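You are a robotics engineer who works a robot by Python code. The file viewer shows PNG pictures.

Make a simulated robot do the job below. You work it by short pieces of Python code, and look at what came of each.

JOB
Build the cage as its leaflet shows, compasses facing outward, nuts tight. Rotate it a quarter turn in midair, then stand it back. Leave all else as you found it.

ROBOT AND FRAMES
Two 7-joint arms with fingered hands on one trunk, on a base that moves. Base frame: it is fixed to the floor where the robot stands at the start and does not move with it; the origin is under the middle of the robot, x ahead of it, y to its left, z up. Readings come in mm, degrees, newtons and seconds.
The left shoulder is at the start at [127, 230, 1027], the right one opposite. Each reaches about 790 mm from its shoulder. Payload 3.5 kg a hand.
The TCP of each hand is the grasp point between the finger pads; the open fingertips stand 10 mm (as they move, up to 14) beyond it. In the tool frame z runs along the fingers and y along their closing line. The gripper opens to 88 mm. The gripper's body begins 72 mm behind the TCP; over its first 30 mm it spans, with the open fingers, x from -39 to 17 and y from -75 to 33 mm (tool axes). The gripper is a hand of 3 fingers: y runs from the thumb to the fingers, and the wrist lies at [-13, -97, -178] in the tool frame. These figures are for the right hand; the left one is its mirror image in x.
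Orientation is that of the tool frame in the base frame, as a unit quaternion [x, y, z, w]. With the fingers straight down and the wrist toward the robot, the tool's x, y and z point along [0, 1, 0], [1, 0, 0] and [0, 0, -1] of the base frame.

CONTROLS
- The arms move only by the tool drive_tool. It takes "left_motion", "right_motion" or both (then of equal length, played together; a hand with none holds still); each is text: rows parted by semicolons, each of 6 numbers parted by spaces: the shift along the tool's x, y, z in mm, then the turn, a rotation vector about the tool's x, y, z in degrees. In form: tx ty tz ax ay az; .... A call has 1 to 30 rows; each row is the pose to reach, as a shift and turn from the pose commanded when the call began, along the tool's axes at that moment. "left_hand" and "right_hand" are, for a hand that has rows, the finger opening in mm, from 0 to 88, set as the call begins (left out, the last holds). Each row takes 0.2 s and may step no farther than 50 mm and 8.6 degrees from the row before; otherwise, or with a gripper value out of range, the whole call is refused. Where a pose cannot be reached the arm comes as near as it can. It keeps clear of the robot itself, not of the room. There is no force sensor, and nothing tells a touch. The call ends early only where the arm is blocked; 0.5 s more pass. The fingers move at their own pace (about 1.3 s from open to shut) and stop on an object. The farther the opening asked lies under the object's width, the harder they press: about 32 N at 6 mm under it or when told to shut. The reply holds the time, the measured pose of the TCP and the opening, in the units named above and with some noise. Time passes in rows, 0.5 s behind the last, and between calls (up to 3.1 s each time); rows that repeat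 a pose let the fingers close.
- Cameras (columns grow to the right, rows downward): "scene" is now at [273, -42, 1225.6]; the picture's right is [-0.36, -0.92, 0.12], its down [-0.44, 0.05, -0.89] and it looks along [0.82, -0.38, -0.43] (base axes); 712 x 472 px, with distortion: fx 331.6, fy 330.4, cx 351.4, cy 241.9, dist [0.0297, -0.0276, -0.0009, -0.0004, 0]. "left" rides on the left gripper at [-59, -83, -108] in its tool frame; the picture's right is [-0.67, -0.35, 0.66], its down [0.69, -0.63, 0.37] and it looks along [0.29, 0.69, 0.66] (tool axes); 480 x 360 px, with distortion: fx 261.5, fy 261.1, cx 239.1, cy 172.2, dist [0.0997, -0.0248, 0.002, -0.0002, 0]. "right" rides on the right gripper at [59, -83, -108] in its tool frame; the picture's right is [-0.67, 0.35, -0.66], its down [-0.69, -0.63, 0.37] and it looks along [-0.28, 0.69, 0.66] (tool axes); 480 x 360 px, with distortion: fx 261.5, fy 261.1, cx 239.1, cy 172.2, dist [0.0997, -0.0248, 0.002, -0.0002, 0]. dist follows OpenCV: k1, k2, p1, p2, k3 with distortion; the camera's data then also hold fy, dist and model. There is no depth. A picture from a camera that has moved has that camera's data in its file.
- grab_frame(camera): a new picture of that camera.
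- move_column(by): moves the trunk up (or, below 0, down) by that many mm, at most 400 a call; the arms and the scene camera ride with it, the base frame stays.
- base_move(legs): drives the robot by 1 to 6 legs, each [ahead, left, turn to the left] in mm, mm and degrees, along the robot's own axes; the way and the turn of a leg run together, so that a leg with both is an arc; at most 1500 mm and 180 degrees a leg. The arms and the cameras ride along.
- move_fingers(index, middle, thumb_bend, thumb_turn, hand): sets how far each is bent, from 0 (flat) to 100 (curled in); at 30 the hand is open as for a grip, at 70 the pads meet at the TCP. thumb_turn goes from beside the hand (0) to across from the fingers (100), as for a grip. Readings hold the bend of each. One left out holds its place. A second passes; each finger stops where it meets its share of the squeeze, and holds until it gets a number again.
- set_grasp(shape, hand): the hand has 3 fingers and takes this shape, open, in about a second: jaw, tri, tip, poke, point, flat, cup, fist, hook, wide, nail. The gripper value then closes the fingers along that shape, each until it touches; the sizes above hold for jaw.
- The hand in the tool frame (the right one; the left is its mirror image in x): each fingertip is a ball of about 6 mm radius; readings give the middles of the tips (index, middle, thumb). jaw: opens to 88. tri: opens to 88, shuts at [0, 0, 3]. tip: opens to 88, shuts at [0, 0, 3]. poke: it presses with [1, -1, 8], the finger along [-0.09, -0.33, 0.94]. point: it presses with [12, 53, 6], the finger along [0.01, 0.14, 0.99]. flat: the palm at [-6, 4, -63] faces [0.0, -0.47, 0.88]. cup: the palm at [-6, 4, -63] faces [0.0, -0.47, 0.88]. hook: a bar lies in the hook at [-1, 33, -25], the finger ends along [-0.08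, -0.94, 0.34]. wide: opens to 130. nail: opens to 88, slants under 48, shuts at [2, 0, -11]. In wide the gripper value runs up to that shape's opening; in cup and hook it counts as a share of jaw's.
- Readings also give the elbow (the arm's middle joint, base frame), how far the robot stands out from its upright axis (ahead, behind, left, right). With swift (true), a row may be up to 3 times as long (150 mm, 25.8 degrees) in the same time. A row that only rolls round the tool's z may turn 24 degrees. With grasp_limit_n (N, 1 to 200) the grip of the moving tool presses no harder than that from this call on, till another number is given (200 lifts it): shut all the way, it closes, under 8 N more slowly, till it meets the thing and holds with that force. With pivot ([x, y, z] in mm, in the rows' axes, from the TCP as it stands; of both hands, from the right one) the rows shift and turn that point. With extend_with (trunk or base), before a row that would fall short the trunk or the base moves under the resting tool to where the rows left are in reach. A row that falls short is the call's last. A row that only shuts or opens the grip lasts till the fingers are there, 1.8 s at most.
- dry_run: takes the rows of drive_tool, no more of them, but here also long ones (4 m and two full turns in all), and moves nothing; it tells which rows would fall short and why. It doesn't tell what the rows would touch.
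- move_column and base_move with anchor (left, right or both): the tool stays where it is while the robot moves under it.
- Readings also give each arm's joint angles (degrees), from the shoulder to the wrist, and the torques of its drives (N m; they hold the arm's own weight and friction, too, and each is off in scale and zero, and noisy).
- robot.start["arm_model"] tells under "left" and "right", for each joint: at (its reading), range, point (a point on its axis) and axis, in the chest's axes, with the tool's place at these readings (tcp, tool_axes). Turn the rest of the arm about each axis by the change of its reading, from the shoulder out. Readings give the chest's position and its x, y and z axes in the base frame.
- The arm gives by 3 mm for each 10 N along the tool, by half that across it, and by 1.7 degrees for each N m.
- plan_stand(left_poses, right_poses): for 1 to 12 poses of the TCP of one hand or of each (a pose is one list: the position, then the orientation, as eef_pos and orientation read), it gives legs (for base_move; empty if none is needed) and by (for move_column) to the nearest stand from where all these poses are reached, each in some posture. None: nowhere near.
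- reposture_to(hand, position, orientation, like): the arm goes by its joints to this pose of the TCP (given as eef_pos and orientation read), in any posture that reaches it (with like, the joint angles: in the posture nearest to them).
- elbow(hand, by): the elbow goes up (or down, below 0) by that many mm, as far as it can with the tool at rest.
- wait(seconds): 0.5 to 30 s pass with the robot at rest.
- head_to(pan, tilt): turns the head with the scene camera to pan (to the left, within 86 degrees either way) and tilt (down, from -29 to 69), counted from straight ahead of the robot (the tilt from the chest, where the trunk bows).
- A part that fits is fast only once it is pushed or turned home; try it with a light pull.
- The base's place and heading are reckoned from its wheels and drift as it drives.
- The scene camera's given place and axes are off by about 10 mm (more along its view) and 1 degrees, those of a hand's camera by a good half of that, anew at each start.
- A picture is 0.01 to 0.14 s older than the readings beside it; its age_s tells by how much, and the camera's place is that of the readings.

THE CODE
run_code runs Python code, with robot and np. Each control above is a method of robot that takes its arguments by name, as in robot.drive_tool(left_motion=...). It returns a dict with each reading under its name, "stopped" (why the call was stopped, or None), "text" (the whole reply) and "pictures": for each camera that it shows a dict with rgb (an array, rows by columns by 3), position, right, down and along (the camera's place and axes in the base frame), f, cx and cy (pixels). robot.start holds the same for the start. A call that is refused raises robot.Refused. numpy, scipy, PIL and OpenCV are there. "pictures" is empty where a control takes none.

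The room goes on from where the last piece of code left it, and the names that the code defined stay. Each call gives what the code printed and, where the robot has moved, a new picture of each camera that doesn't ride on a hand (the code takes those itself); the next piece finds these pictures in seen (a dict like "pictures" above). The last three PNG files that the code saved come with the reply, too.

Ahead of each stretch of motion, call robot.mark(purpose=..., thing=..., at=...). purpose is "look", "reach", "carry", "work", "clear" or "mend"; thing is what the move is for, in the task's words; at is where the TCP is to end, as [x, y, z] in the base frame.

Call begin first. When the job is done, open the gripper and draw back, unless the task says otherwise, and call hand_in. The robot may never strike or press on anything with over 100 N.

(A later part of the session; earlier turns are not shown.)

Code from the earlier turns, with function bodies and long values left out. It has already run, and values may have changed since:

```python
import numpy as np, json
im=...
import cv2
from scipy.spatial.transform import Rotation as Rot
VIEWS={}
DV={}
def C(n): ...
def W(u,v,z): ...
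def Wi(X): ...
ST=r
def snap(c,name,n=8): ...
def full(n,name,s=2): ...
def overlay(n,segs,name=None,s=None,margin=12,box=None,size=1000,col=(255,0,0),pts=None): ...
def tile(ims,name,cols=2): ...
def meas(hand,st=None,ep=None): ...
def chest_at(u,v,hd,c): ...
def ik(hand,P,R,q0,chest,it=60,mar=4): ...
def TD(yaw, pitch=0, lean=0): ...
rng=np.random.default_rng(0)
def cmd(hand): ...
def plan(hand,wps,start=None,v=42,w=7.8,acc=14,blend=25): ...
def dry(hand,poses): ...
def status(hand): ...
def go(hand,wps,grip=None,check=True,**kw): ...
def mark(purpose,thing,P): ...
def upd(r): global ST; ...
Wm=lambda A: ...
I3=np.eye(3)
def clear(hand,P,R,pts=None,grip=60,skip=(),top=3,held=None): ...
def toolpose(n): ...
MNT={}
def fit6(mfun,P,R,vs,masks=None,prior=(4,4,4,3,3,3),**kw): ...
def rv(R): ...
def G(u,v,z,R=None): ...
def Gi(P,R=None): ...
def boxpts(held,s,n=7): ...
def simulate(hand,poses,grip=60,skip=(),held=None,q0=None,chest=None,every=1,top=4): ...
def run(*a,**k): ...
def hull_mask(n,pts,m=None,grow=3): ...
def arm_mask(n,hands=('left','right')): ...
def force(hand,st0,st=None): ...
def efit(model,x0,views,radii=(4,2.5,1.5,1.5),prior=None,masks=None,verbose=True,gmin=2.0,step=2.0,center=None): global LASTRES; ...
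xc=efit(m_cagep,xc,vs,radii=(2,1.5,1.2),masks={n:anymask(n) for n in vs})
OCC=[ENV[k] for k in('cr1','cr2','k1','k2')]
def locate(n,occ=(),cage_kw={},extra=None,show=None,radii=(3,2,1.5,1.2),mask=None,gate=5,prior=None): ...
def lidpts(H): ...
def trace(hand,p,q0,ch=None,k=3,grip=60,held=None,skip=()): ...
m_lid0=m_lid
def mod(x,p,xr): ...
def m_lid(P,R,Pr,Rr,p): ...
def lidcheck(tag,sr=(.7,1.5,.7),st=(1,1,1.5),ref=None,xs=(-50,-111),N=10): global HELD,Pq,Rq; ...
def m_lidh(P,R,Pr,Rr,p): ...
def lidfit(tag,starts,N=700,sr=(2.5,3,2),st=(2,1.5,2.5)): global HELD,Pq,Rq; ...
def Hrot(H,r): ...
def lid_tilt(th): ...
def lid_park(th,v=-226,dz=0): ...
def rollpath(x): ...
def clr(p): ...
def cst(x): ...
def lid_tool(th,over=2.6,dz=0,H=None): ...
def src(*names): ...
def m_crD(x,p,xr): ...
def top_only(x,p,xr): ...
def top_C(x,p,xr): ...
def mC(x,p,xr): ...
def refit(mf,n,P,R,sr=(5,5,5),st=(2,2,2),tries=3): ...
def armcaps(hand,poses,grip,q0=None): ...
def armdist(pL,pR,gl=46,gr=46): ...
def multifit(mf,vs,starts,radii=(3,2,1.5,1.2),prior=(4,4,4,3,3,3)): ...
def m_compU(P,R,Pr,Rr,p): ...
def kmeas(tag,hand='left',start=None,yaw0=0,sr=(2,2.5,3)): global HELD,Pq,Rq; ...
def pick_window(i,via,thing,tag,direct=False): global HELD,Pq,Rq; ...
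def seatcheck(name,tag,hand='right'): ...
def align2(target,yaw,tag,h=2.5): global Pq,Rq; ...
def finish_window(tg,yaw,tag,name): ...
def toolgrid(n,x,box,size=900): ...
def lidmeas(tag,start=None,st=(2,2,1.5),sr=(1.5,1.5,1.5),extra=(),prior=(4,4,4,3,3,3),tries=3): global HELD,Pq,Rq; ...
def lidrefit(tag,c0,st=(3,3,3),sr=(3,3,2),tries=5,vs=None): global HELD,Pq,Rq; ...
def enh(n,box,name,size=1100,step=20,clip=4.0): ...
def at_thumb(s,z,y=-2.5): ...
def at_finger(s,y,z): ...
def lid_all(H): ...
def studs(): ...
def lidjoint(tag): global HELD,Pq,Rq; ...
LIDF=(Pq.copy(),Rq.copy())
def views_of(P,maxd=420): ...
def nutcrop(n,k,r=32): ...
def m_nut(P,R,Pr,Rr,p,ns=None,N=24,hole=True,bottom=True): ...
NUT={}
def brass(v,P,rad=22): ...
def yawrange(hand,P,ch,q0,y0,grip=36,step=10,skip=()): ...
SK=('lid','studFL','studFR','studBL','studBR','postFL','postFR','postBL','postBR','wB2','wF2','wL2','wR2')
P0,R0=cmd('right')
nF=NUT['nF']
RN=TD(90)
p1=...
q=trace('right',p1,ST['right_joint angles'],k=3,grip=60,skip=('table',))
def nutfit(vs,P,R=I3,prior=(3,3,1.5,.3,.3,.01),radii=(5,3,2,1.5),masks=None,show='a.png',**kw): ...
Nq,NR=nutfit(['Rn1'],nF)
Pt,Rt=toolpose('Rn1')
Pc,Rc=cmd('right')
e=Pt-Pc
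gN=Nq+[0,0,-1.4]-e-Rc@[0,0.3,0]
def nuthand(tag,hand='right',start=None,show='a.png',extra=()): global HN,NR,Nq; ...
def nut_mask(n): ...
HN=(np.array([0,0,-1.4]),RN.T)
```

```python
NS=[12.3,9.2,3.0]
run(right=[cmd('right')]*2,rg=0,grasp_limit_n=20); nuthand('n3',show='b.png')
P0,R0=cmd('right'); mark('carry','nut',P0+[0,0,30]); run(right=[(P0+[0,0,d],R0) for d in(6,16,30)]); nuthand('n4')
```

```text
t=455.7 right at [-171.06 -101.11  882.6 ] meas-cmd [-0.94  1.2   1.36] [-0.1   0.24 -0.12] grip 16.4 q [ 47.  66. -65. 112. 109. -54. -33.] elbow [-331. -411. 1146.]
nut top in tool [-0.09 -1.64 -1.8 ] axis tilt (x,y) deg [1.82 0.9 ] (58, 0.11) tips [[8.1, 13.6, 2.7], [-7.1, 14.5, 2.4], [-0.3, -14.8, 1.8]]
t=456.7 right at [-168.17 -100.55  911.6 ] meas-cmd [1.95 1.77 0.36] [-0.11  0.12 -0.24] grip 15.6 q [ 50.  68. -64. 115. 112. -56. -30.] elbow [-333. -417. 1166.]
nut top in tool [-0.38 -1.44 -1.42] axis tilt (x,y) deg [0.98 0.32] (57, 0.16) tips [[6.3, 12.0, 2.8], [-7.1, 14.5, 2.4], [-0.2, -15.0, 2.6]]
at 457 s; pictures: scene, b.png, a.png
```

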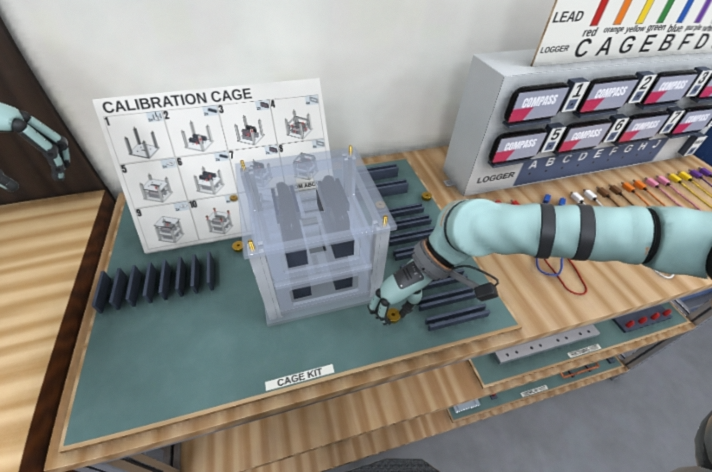

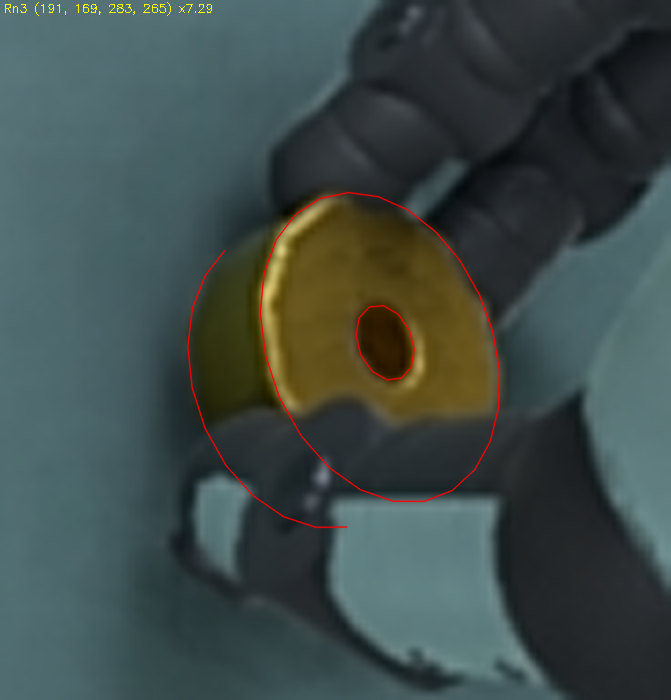

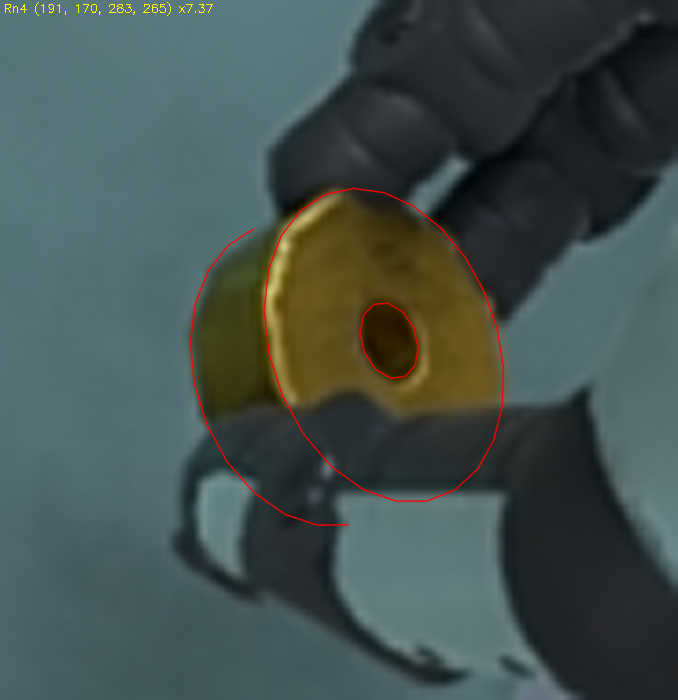

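```python
ST_={k:(a*97.5,b*97.5) for k,(a,b) in dict(FR=(-1,-1),FL=(-1,1),BR=(1,-1),BL=(1,1)).items()}
def nut_tcp(stud,z,yaw,H=None):
    H=HN if H is None else H; R=TD(yaw); return G(*ST_[stud],z)-R@H[0],R
P0,R0=cmd('right'); Ph,Rh=nut_tcp('FR',1100,120)
p=plan('right',[(np.array([-170,-112,1060.]),TD(100)),(np.array([-150,-105,1122.]),TD(112)),(Ph+[0,0,20],Rh),(Ph,Rh,12)],blend=22)
NB=(np.array([0,0,6.]),I3); q=simulate('right',p,24,skip=('table',),held=boxpts(NB,(25,25,15)),top=5)
st=[nut_tcp('FR',1094,y) for y in range(100,-81,-20)]; trace('right',st,q,k=1,grip=24,skip=SK); assert dry('right',p); dry('right',p+st)
mark('carry','nut',Ph); run(right=p); nuthand('n5',show='b.png'); snap('scene','Sn5'); snap('left','Ln5'); full('Rn5','a.png',2); print(ST["right joints allow a turn about the tool's z of"])
```

```text
sim 11 rows, ik err 0.0 q [  78.   60.  -61.   91.  159. -103.  -41.] elbow [-256. -357. 1246.] [(8, 'held', 'studFR', 10), (12, 'thumb1', 'studFR', 10), (18, 'held', 'lid', 10), (21, 'thumb1', 'lid', 10), (26, 'held', 'wF2', 10)]
0 [ 75.  66. -60.  99. 147. -86. -30.] err 0 elb [-278. -382. 1246.] [(43, 'mid1', 'k3'), (78, 'mid1', 'cr3')]
1 [ 75.  72. -61. 108. 133. -71. -13.] err 0 elb [-299. -400. 1257.] [(41, 'mid1', 'k3'), (77, 'mid1', 'cr3')]
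2 [ 78.  76. -66. 116. 115. -60.  13.] err 0 elb [-313. -409. 1275.] [(42, 'mid1', 'k3'), (78, 'mid1', 'cr3')]
3 [ 82.  78. -71. 123.  97. -61.  46.] err 0 elb [-316. -408. 1289.] [(42, 'idx1', 'k3'), (77, 'idx1', 'cr3')]
4 [ 87.  75. -75. 128.  88. -73.  80.] err 0 elb [-305. -398. 1299.] [(43, 'idx1', 'k3'), (78, 'idx1', 'cr3')]
5 [ 93.  71. -79. 129.  89. -89. 111.] err 0 elb [-285. -377. 1310.] [(47, 'idx1', 'k3'), (80, 'idx1', 'cr3')]
6 [  99.   64.  -86.  127.   98. -104.  139.] err 0 elb [-264. -346. 1328.] [(52, 'idx1', 'k3'), (83, 'idx1', 'cr3')]
7 [ 107.   58.  -93.  122.  111. -114.  163.] err 0 elb [-248. -310. 1352.] [(58, 'idx1', 'k3'), (85, 'thumb1', 'cr3')]
8 [ 132.   44. -124.  114.  123.  -91.  168.] err 0 elb [-266. -221. 1444.] [(53, 'thumb1', 'k3'), (82, 'thumb1', 'cr3')]
9 [ 141.   31. -139.  105.  143.  -82.  168.] err 0 elb [-280. -146. 1468.] [(48, 'thumb1', 'k3'), (80, 'thumb1', 'cr3')]
dry right 11 every row is in reach
dry right 21 every row is in reach
t=459.5 right at [ -96.8   -92.31 1099.8 ] meas-cmd [ 1.16  2.   -0.01] [-0.05  0.22 -0.3 ] grip 14.7 q [  77.   60.  -60.   91.  158. -103.  -40.] elbow [-257. -361. 1243.]
nut top in tool [-0.79 -0.71 -0.74] axis tilt (x,y) deg [1.88 1.96] (58, 0.15) tips [[8.5, 11.8, 3.0], [-7.1, 14.5, 2.4], [1.6, -13.6, 1.5]]
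[220.0, -10.0]
at 460 s; pictures: scene, b.png, a.png
```

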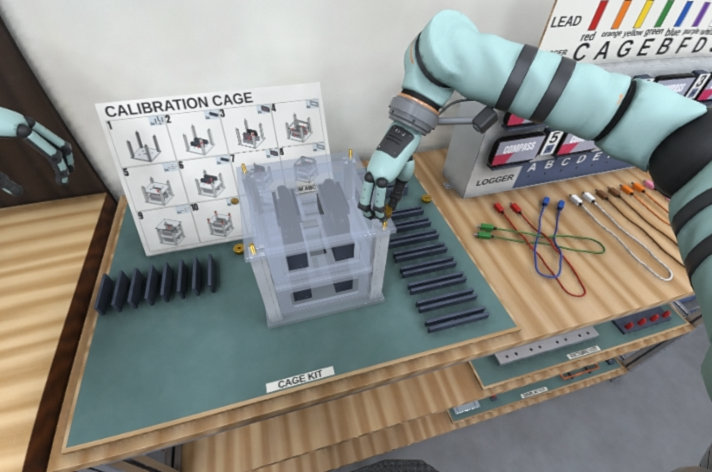

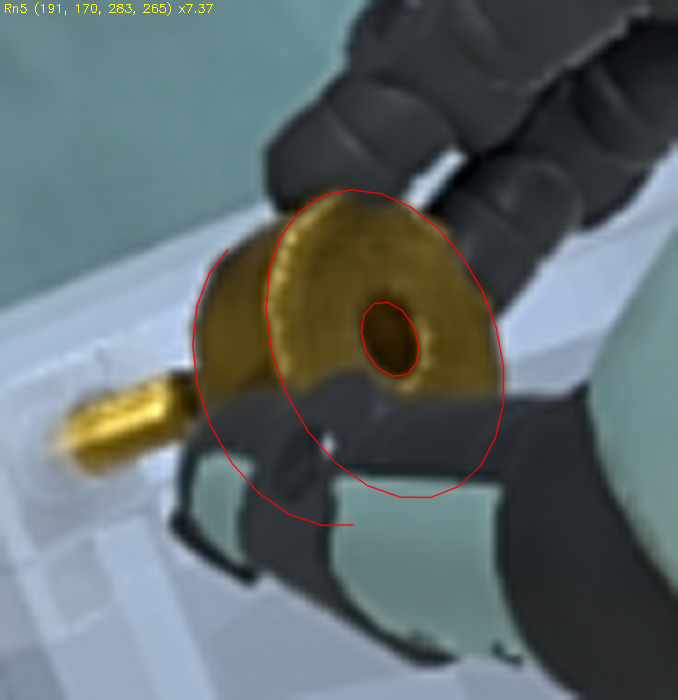

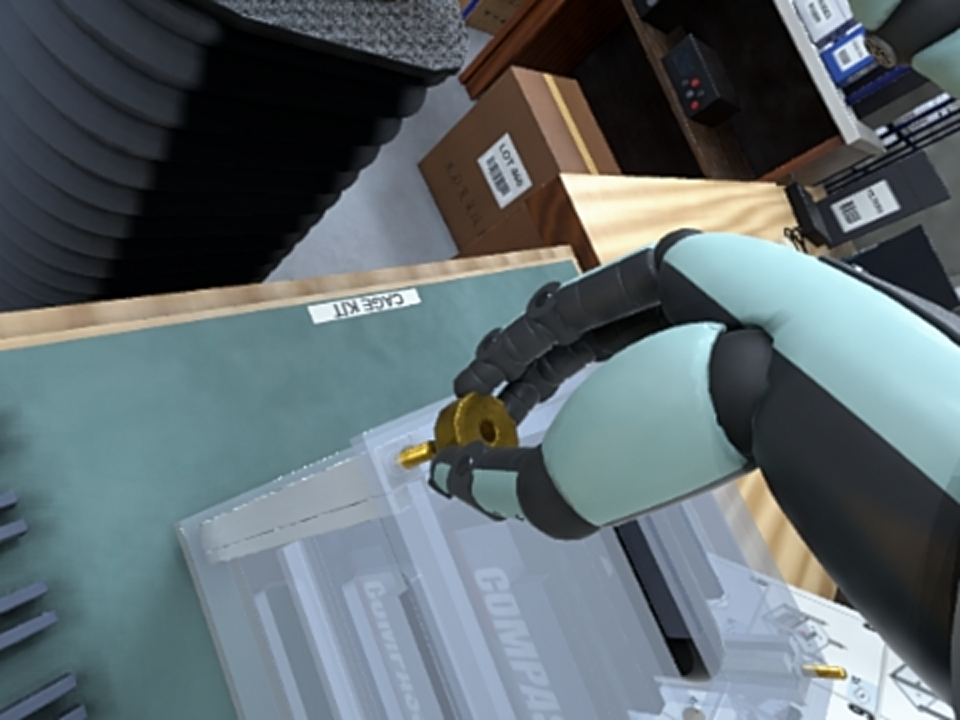

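```python
def m_stud(P,p,z0=1068.2,z1=1078.,r=3.0):
    d=Wi(p['position'])-P; t=np.array([-d[1],d[0],0]); t/=np.linalg.norm(t)
    return [(W(*(np.array([P[0],P[1],z0])+s*r*t+[0,0,xc[3]])),W(*(np.array([P[0],P[1],z1])+s*r*t+[0,0,xc[3]]))) for s in(1,-1)]
def lid_extra(p): return m_lid0(*LIDF,*LIDF,p)+sum((m_stud(G(*s,1070),p) for s in ST_.values()),[])
def nutloc(tag,stud,hand='right',show='a.png',zt=None):
    global Nq,NR
    n=hand[0].upper()+tag; Pt,Rt=toolpose(n); DV[n]=np.zeros(6); P0_=toolpose(n)[0]
    m=arm_mask(n); m=hull_mask(n,Wm(boxpts((Pt+Rt@(HN[0]+[0,0,4]),Rt),(26,26,11))),m)
    locate(n,[],extra=lid_extra,mask=m); Pt,Rt=toolpose(n); H0=HN[0]
    if zt is not None:
        c=MNT[hand][0]; H0=c+(H0-c)*(zt-c[2])/(H0[2]-c[2])
    Nq,NR=Pt+Rt@H0,Rt@HN[1]; b=Nq-NR[:,2]*15
    print('tool shift by locating',Pt-P0_,'| nut top',Gi(Nq)-[*ST_[stud],0],'bottom',Gi(b)-[*ST_[stud],0],'axis',np.degrees(NR[:2,2]))
    p=C(n); overlay(n,lid_extra(p)+m_nut(Nq,NR,Nq,NR,p),show,size=1000,box=(150,130,330,290) if hand=='right' else (150,130,330,290))
nutloc('n5','FR',zt=-1.4)
locate('Sn5',OCC,extra=lid_extra); overlay('Sn5',m_nut(Nq,NR,Nq,NR,C('Sn5'))+m_stud(G(*ST_['FR'],1070),C('Sn5')),'b.png',size=700,margin=15);
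```

```text
locate Rn5 [ 0.54  2.82 -0.58  0.04 -0.01 -0.1 ] map pts 13 {'Rn5': (884, 0.2)}
tool shift by locating [ 2.73 -0.63 -0.26] | nut top [   1.25    1.89 1101.12] bottom [   1.9     1.67 1086.14] axis [-2.49  0.83]
locate Sn5 [ 0.2  -0.01 -0.12 -0.03  0.02 -0.02] map pts 278 {'Sn5': (1262, 0.2)}
at 460 s; pictures: a.png, b.png
```

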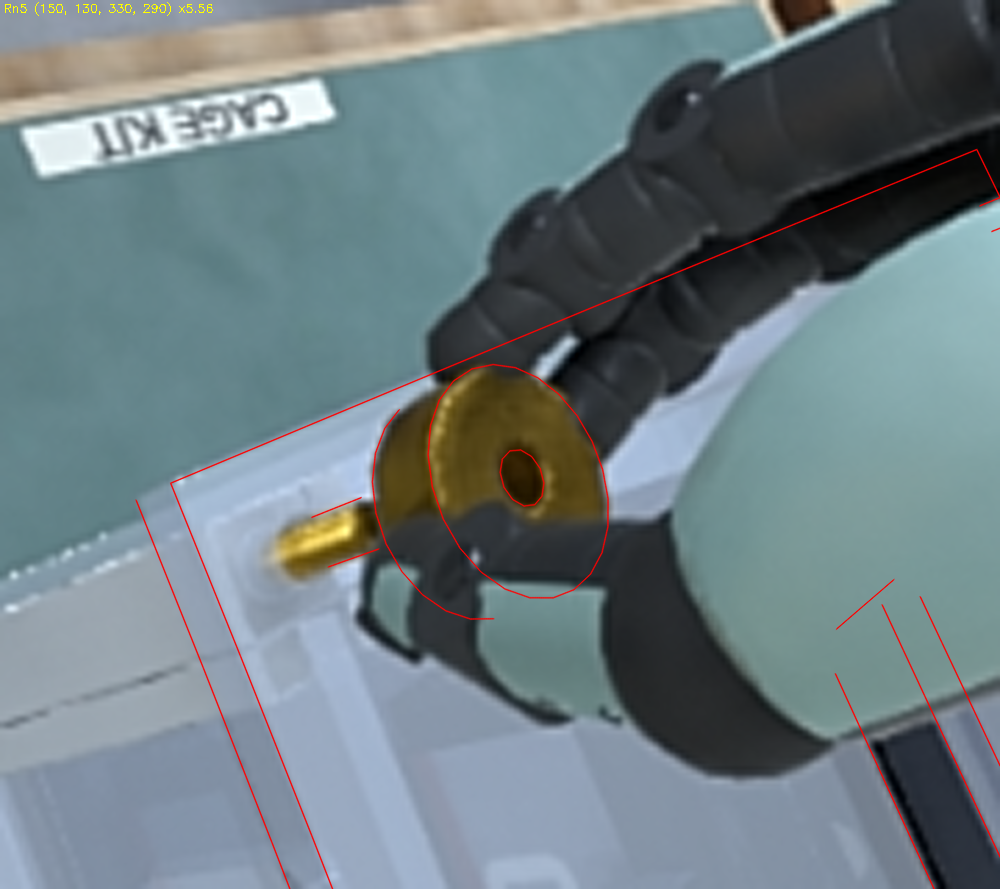

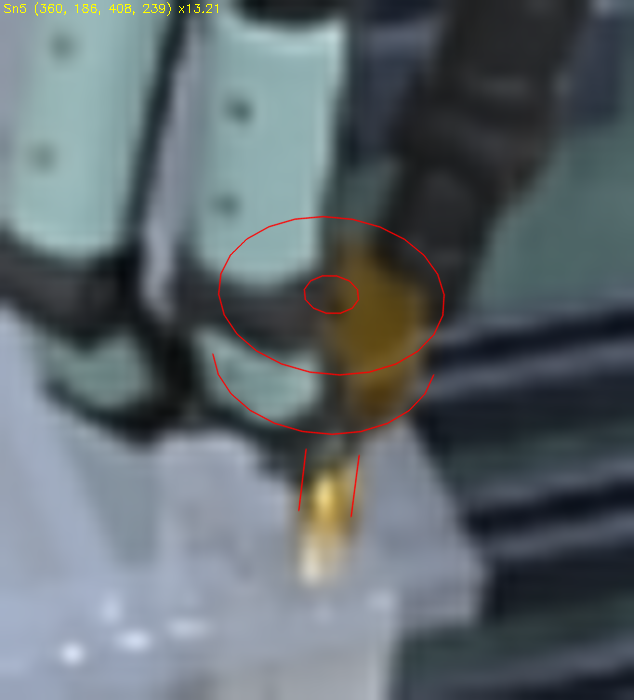

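```python
Pc,Rc=cmd('right'); P1=Pc+[-1.7,-2.0,-4]; mark('carry','nut',P1-[0,0,5])
run(right=[(Pc+[-1.2,-1.5,-1.5],Rc),(P1,Rc)]); nuthand('n6',show=None); nutloc('n6','FR',zt=-1.4)
snap('scene','Sn6'); locate('Sn6',OCC,extra=lid_extra); overlay('Sn6',m_nut(Nq,NR,Nq,NR,C('Sn6'))+m_stud(G(*ST_['FR'],1070),C('Sn6')),'b.png',size=700,margin=15);
```

```text
t=460.3 right at [ -98.47  -95.33 1096.3 ] meas-cmd [1.2  0.97 0.49] [-0.05  0.22  0.17] grip 14.7 q [  76.   60.  -60.   92.  157. -103.  -41.] elbow [-260. -360. 1245.]
nut top in tool [-0.7  -0.87 -0.91] axis tilt (x,y) deg [1.16 1.31] (59, 0.12) tips [[8.5, 11.8, 3.0], [-7.1, 14.5, 2.4], [1.6, -13.6, 1.5]]
locate Rn6 [ 0.34  2.1  -0.26  0.08  0.11 -0.1 ] map pts 11 {'Rn6': (850, 0.21)}
tool shift by locating [ 2.01 -0.12 -0.11] | nut top [  -0.06   -0.89 1097.8 ] bottom [   0.33   -1.06 1082.81] axis [-1.47  0.65]
locate Sn6 [ 0.21  0.01 -0.14 -0.03  0.02 -0.02] map pts 267 {'Sn6': (1257, 0.19)}
at 460 s; pictures: scene, a.png, b.png
```

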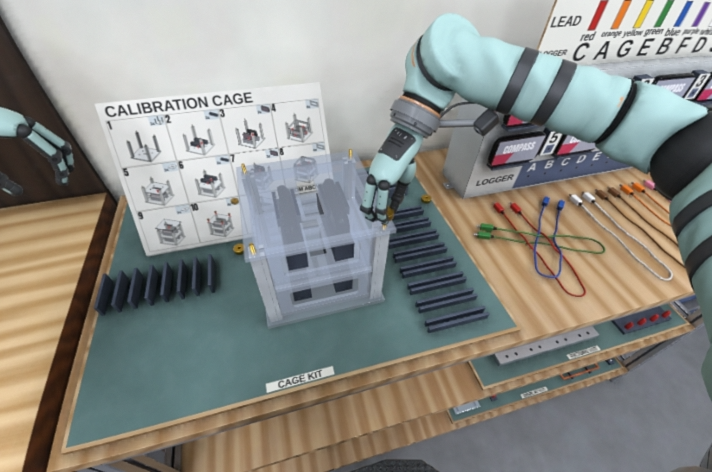

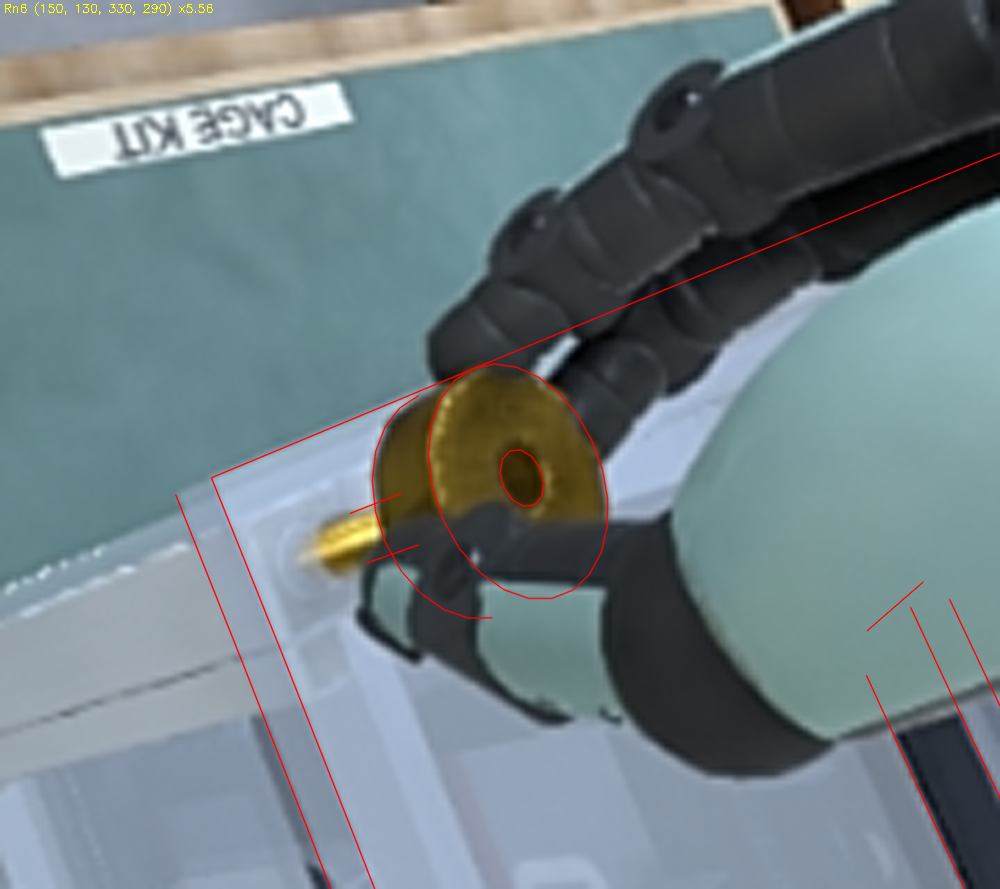

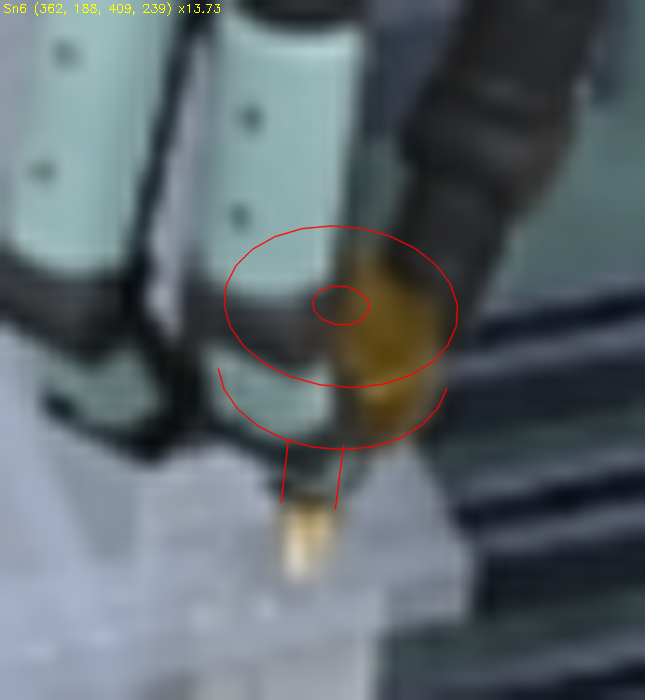

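```python
Pc,Rc=cmd('right'); st0=ST; run(right=[(Pc+[0,0,-d],Rc) for d in(2.5,5,7)]); print(force('right',st0)); nuthand('n7',show=None); nutloc('n7','FR')
```

```text
t=461.1 right at [ -98.77  -96.2  1090.  ] meas-cmd [0.89 0.1  1.19] [-0.05  0.22  0.17] grip 14.7 q [  76.   60.  -60.   92.  156. -102.  -41.] elbow [-260. -360. 1241.]
[-3.01 -0.79 -0.68]
nut top in tool [-0.82 -0.97 -0.93] axis tilt (x,y) deg [1.79 1.69] (55, 0.12) tips [[8.5, 11.8, 3.0], [-7.1, 14.5, 2.4], [1.6, -13.6, 1.5]]
locate Rn7 [ 1.42  2.46 -0.19  0.04  0.11 -0.17] map pts 10 {'Rn7': (869, 0.21)}
tool shift by locating [2.89 0.55 0.42] | nut top [  -0.41   -1.07 1089.81] bottom [   0.18   -1.24 1074.82] axis [-2.24  0.63]
at 461 s; pictures: scene, a.png
```

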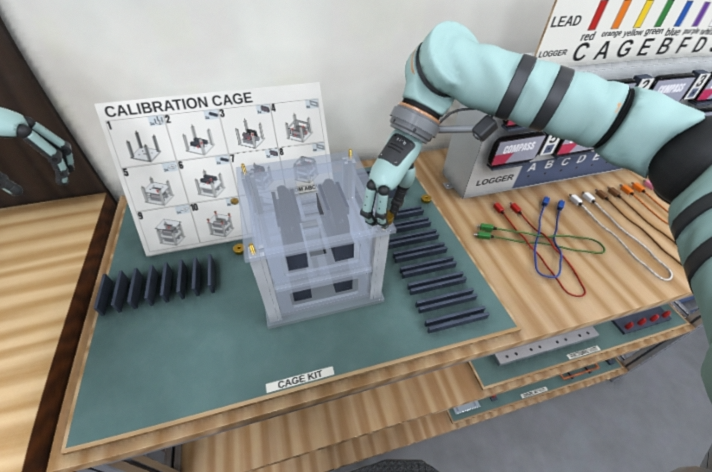

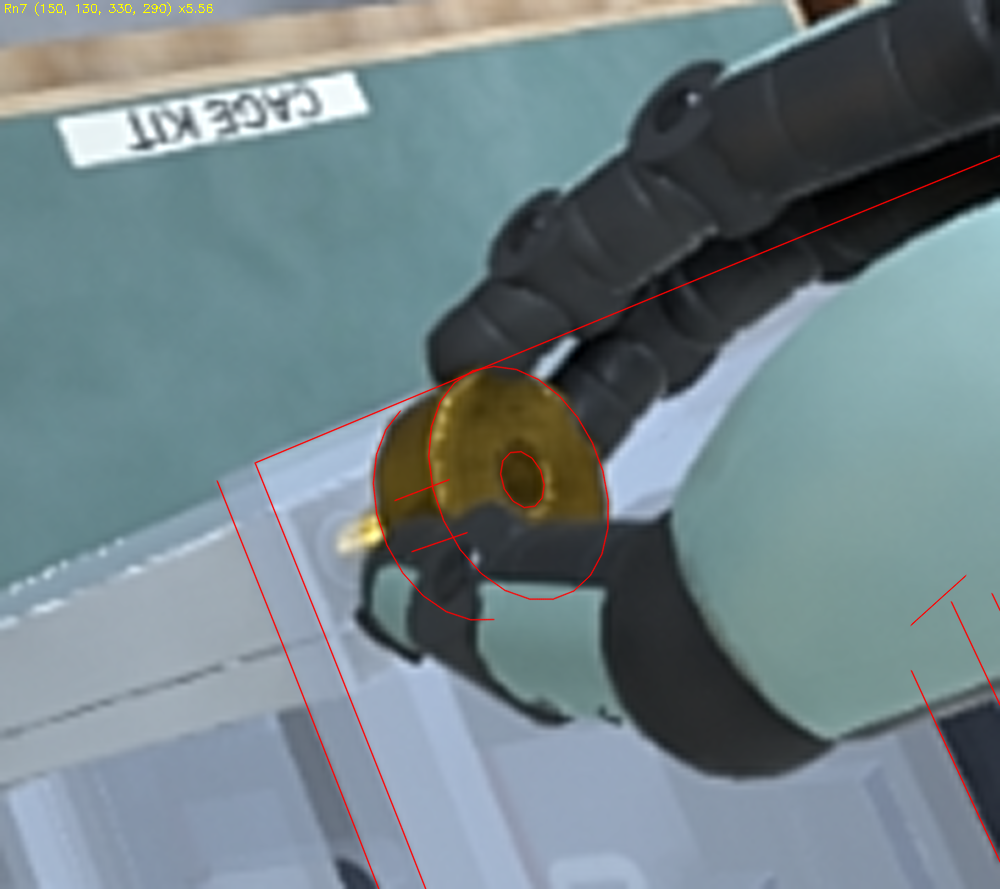

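```python
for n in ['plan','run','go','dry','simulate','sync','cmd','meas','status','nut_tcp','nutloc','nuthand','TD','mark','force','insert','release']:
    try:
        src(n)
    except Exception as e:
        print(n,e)
status()
```

```text
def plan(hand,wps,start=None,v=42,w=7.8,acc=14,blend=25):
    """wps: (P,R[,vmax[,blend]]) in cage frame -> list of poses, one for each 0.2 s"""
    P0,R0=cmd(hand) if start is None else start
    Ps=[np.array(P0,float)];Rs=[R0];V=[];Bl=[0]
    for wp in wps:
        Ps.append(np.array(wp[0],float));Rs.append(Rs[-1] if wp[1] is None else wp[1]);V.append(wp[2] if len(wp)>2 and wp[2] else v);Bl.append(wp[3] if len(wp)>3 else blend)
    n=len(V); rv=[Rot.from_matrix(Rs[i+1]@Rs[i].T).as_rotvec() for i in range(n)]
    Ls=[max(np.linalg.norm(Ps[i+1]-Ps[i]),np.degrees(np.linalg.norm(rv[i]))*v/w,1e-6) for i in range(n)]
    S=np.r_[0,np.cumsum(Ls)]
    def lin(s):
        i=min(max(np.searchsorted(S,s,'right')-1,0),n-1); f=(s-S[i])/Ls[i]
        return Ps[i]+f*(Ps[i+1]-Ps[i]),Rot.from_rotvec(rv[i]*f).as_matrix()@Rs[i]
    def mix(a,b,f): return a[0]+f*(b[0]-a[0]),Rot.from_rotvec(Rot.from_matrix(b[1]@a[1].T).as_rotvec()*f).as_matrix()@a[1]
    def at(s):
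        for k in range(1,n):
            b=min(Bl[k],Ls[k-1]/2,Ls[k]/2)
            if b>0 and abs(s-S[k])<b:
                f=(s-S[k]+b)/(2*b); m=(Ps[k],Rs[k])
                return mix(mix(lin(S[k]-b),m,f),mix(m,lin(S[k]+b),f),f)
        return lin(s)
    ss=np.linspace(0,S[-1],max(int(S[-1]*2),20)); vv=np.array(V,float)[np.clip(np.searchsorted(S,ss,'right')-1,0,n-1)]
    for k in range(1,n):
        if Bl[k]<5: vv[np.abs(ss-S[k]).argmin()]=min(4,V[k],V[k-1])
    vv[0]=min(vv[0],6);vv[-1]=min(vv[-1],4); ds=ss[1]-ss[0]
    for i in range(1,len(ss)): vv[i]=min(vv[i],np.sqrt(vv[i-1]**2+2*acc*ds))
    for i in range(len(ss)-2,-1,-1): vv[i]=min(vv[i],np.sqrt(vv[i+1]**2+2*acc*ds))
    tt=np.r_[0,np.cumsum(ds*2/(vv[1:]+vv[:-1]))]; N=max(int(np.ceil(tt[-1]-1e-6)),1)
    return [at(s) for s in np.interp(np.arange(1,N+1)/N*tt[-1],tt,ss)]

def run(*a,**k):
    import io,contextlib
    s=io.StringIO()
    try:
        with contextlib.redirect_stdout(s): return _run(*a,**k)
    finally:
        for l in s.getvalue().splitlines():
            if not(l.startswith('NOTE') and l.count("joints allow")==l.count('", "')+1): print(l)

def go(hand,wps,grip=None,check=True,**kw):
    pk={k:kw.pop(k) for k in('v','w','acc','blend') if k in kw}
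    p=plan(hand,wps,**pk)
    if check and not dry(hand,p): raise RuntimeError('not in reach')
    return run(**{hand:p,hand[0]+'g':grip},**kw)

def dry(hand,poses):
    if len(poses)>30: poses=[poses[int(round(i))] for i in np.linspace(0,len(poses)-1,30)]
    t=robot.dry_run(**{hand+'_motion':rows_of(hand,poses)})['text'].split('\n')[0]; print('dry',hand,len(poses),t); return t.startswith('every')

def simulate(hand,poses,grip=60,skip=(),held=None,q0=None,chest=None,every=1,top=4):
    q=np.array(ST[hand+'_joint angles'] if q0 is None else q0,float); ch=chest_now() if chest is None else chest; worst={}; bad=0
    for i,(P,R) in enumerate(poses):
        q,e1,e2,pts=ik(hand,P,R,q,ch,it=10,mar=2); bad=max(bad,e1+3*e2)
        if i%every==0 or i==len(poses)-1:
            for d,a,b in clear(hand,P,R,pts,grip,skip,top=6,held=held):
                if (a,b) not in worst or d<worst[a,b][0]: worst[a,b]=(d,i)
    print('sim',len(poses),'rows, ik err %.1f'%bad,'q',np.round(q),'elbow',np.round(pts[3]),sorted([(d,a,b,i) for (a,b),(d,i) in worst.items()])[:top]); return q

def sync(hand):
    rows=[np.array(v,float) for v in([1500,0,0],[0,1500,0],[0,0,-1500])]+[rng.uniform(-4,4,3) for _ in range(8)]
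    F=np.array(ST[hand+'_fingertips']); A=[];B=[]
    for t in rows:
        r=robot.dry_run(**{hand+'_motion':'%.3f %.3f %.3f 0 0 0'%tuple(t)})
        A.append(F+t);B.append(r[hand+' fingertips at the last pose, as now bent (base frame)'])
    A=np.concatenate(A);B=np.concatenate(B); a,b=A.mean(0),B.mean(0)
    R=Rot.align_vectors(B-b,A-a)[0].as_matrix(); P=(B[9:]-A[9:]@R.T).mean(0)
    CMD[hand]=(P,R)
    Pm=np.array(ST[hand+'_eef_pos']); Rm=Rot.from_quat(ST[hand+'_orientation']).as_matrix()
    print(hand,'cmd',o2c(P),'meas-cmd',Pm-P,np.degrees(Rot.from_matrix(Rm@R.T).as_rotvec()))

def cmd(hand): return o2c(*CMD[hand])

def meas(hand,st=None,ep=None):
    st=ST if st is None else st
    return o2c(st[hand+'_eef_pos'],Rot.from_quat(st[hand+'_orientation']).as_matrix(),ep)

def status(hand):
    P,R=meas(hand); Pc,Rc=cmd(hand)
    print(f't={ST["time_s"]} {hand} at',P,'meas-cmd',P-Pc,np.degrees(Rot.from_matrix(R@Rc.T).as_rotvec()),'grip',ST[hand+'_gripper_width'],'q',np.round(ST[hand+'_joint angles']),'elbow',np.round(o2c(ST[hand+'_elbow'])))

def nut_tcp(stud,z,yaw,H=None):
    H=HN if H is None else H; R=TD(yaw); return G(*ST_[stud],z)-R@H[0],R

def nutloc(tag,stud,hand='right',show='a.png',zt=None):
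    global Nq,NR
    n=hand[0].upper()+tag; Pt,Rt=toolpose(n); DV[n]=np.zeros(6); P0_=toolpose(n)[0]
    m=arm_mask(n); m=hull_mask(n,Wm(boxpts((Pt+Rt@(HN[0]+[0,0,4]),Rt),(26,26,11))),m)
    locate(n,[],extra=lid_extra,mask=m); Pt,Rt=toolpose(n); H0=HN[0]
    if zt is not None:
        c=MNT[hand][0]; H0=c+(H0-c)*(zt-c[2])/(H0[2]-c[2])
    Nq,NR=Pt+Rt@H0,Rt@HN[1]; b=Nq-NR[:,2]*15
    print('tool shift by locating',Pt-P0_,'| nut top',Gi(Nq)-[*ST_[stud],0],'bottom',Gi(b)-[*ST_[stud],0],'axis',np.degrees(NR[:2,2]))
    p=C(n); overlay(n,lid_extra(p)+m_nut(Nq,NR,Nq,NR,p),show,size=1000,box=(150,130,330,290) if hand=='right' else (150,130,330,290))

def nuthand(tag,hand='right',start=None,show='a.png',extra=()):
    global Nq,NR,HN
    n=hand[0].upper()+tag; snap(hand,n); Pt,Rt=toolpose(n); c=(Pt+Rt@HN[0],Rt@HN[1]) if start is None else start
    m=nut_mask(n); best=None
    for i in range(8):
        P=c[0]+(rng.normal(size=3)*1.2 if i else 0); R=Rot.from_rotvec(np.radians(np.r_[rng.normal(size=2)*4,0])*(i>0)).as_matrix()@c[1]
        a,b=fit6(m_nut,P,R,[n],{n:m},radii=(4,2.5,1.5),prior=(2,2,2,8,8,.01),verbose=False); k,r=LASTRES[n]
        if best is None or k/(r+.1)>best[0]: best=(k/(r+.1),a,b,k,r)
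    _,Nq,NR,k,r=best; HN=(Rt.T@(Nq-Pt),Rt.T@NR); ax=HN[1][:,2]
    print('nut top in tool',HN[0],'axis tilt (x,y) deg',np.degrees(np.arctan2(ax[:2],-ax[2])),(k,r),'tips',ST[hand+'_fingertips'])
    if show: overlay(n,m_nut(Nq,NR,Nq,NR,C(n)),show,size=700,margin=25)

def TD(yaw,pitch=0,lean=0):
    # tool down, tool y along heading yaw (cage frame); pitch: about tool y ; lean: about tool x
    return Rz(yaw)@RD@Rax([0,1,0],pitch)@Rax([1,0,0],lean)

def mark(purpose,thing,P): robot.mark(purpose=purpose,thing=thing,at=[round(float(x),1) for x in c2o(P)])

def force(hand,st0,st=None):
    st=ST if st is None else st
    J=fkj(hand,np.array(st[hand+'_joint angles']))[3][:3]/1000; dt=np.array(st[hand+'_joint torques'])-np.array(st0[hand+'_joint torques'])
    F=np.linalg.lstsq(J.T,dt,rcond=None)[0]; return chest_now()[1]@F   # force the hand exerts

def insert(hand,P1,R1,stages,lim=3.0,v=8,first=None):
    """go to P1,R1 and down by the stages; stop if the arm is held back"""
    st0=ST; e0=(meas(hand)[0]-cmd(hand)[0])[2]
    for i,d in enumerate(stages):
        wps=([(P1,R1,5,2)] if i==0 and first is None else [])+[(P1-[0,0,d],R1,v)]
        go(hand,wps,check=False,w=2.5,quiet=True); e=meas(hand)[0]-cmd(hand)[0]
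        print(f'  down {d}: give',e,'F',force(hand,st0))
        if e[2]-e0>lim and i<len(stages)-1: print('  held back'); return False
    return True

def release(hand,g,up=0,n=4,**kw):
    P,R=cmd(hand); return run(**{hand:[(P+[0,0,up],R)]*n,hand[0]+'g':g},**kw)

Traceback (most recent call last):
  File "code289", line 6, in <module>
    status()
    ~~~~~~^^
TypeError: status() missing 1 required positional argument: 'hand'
at 461 s; pictures: none, as the robot has not moved
```

```python
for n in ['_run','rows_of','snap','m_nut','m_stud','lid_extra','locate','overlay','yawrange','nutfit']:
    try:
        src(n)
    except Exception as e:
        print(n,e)
status('right'); print(ST['right_joint torques'], ST['right_fingertips']); print([k for k in ST.keys()])
print(HN, ST_)
snap('right','Rchk')
from PIL import Image
im=Image.fromarray(C('Rchk')['rgb']); im.crop((120,100,360,320)).resize((1200,1100),Image.LANCZOS).save('a.png')
```

```text
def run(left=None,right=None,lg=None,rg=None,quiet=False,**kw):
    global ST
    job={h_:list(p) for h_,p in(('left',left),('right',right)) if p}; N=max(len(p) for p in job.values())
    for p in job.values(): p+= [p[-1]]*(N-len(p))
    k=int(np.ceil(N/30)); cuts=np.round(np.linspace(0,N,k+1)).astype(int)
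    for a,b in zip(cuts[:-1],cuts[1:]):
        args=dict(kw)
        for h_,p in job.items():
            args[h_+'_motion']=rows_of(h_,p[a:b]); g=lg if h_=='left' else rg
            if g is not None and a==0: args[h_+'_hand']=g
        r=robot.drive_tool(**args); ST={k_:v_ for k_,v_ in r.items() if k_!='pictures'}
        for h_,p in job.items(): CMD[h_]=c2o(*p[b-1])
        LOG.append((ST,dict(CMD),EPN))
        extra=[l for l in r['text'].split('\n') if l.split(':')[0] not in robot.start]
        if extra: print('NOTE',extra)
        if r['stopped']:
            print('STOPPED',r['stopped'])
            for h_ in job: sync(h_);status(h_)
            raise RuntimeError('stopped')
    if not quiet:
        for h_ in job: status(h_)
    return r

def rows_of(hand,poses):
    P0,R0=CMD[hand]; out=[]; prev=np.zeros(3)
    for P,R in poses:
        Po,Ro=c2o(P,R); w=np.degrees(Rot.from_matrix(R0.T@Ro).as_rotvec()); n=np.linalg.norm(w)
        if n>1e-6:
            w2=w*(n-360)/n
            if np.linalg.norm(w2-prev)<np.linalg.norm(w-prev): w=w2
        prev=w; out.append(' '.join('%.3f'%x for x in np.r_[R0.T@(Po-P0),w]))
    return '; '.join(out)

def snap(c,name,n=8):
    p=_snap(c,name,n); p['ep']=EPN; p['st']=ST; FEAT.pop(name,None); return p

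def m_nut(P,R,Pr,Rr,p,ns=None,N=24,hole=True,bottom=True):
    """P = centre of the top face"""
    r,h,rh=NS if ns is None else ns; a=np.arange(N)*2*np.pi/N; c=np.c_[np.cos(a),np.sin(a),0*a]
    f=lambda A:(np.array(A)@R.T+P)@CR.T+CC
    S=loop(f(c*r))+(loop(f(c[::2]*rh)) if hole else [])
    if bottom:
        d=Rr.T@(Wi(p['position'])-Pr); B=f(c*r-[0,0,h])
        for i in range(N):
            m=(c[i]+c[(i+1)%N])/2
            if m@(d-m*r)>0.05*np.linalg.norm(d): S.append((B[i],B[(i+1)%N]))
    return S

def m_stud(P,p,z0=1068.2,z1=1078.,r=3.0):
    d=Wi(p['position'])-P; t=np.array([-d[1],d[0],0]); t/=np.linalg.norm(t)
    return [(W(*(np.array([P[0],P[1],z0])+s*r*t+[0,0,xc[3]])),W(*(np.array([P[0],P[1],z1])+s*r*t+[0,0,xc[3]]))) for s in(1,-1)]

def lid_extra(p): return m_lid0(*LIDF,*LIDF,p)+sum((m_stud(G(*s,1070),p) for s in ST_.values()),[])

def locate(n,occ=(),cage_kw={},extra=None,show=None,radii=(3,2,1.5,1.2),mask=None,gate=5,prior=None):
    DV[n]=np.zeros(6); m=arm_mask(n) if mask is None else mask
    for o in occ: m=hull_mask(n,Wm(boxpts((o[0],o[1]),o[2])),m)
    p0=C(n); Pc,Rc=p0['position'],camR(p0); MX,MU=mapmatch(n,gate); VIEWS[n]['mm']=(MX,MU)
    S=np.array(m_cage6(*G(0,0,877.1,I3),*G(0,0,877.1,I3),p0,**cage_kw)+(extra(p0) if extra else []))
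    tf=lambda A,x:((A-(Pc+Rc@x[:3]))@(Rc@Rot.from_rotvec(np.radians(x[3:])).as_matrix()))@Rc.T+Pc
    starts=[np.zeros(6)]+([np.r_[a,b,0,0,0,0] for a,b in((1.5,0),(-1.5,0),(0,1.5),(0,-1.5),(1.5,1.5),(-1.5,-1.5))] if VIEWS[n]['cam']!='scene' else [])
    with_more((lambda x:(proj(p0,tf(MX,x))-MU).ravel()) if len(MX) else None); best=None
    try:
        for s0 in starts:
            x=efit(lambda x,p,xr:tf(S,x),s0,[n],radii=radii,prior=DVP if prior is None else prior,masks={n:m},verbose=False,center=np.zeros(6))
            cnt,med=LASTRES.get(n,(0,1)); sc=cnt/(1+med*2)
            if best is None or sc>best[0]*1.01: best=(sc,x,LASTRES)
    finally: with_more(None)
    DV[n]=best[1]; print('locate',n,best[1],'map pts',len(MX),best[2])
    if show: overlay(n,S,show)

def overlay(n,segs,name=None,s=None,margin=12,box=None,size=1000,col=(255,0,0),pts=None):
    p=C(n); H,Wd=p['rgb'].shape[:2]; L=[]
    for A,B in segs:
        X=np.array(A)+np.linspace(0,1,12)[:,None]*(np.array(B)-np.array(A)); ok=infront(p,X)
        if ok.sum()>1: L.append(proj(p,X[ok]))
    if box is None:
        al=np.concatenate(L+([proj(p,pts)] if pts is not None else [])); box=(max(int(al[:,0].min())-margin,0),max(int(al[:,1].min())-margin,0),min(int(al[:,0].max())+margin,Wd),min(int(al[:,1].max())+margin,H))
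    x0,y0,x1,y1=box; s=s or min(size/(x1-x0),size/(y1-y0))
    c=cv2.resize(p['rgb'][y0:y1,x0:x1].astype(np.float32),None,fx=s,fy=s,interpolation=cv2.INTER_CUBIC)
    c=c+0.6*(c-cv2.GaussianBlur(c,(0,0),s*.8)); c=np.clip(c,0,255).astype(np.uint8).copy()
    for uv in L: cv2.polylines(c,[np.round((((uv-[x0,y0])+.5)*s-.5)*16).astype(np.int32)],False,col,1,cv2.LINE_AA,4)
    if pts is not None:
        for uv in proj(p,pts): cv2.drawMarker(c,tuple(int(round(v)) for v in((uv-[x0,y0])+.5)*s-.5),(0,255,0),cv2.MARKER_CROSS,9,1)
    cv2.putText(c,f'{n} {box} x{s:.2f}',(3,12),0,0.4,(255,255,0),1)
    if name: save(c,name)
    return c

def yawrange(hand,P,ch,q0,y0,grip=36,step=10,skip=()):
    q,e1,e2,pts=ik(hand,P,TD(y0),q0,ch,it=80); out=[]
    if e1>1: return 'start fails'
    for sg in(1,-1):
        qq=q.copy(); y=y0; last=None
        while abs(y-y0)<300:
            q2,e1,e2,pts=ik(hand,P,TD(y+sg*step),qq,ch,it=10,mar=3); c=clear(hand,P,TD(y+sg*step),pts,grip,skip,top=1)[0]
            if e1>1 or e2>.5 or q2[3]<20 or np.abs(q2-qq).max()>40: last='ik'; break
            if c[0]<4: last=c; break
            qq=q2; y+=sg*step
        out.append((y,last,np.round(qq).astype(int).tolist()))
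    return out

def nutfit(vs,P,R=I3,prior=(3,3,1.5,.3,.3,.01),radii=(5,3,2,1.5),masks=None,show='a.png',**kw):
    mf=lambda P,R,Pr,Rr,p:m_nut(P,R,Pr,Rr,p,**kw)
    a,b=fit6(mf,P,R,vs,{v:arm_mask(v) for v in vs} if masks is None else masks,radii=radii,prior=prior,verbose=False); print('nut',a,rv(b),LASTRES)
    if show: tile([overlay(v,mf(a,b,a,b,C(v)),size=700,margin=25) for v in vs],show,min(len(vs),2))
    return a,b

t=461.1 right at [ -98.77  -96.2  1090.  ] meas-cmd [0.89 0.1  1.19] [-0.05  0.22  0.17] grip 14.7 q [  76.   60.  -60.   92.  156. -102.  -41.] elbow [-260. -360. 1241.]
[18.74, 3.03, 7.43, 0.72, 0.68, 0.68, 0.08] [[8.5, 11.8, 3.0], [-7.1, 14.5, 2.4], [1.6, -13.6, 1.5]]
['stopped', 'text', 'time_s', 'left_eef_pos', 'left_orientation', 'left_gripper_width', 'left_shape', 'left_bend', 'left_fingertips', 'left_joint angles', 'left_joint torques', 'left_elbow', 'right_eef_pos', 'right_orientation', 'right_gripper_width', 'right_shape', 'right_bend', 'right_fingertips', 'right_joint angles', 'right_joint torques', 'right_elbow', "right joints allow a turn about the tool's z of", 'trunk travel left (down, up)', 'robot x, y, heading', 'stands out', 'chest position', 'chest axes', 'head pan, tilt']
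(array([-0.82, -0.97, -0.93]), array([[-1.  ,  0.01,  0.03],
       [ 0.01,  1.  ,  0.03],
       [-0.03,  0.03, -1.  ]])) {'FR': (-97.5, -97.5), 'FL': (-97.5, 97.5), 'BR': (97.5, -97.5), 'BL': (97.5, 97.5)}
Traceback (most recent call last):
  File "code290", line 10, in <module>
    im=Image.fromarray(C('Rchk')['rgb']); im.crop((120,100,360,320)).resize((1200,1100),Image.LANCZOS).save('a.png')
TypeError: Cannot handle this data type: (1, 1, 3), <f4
at 461 s; pictures: none, as the robot has not moved
```

```python
im=np.clip(C('Rchk')['rgb'],0,255).astype(np.uint8)
Image.fromarray(im).crop((120,100,360,320)).resize((1200,1100),Image.LANCZOS).save('a.png')
snap('scene','Schk'); im=np.clip(C('Schk')['rgb'],0,255).astype(np.uint8); Image.fromarray(im).resize((1424,944),Image.LANCZOS).save('b.png')
print(ST["right joints allow a turn about the tool's z of"]); print([k for k in VIEWS.keys()][:60]); import os; print([f for f in os.listdir('.') if f.endswith('png')])
```

```text
[220.0, -10.0]
['S0', 'L0', 'R0', 'S1', 'S2', 'L2', 'R2', 'S3', 'L3', 'R3', 'S4', 'L4', 'L5', 'S5', 'L6', 'S6', 'L7', 'S7', 'L8', 'S8', 'Lt', 'L9', 'S9', 'L10', 'S10', 'L11', 'S11', 'L12', 'S12', 'L13', 'S13', 'L14', 'S14', 'L15', 'S15', 'L16', 'S16', 'L17', 'S17', 'L18', 'S18', 'L19', 'S19', 'L20', 'S20', 'L21', 'S21', 'L22', 'S22', 'L23', 'S23', 'R24', 'S24', 'L24', 'R25', 'R26', 'S26', 'R27', 'S27', 'R28']
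['left0.png', 'a.png', 'c.png', 'right0.png', 'scene0.png', 'b.png']
at 461 s; pictures: a.png, b.png
```

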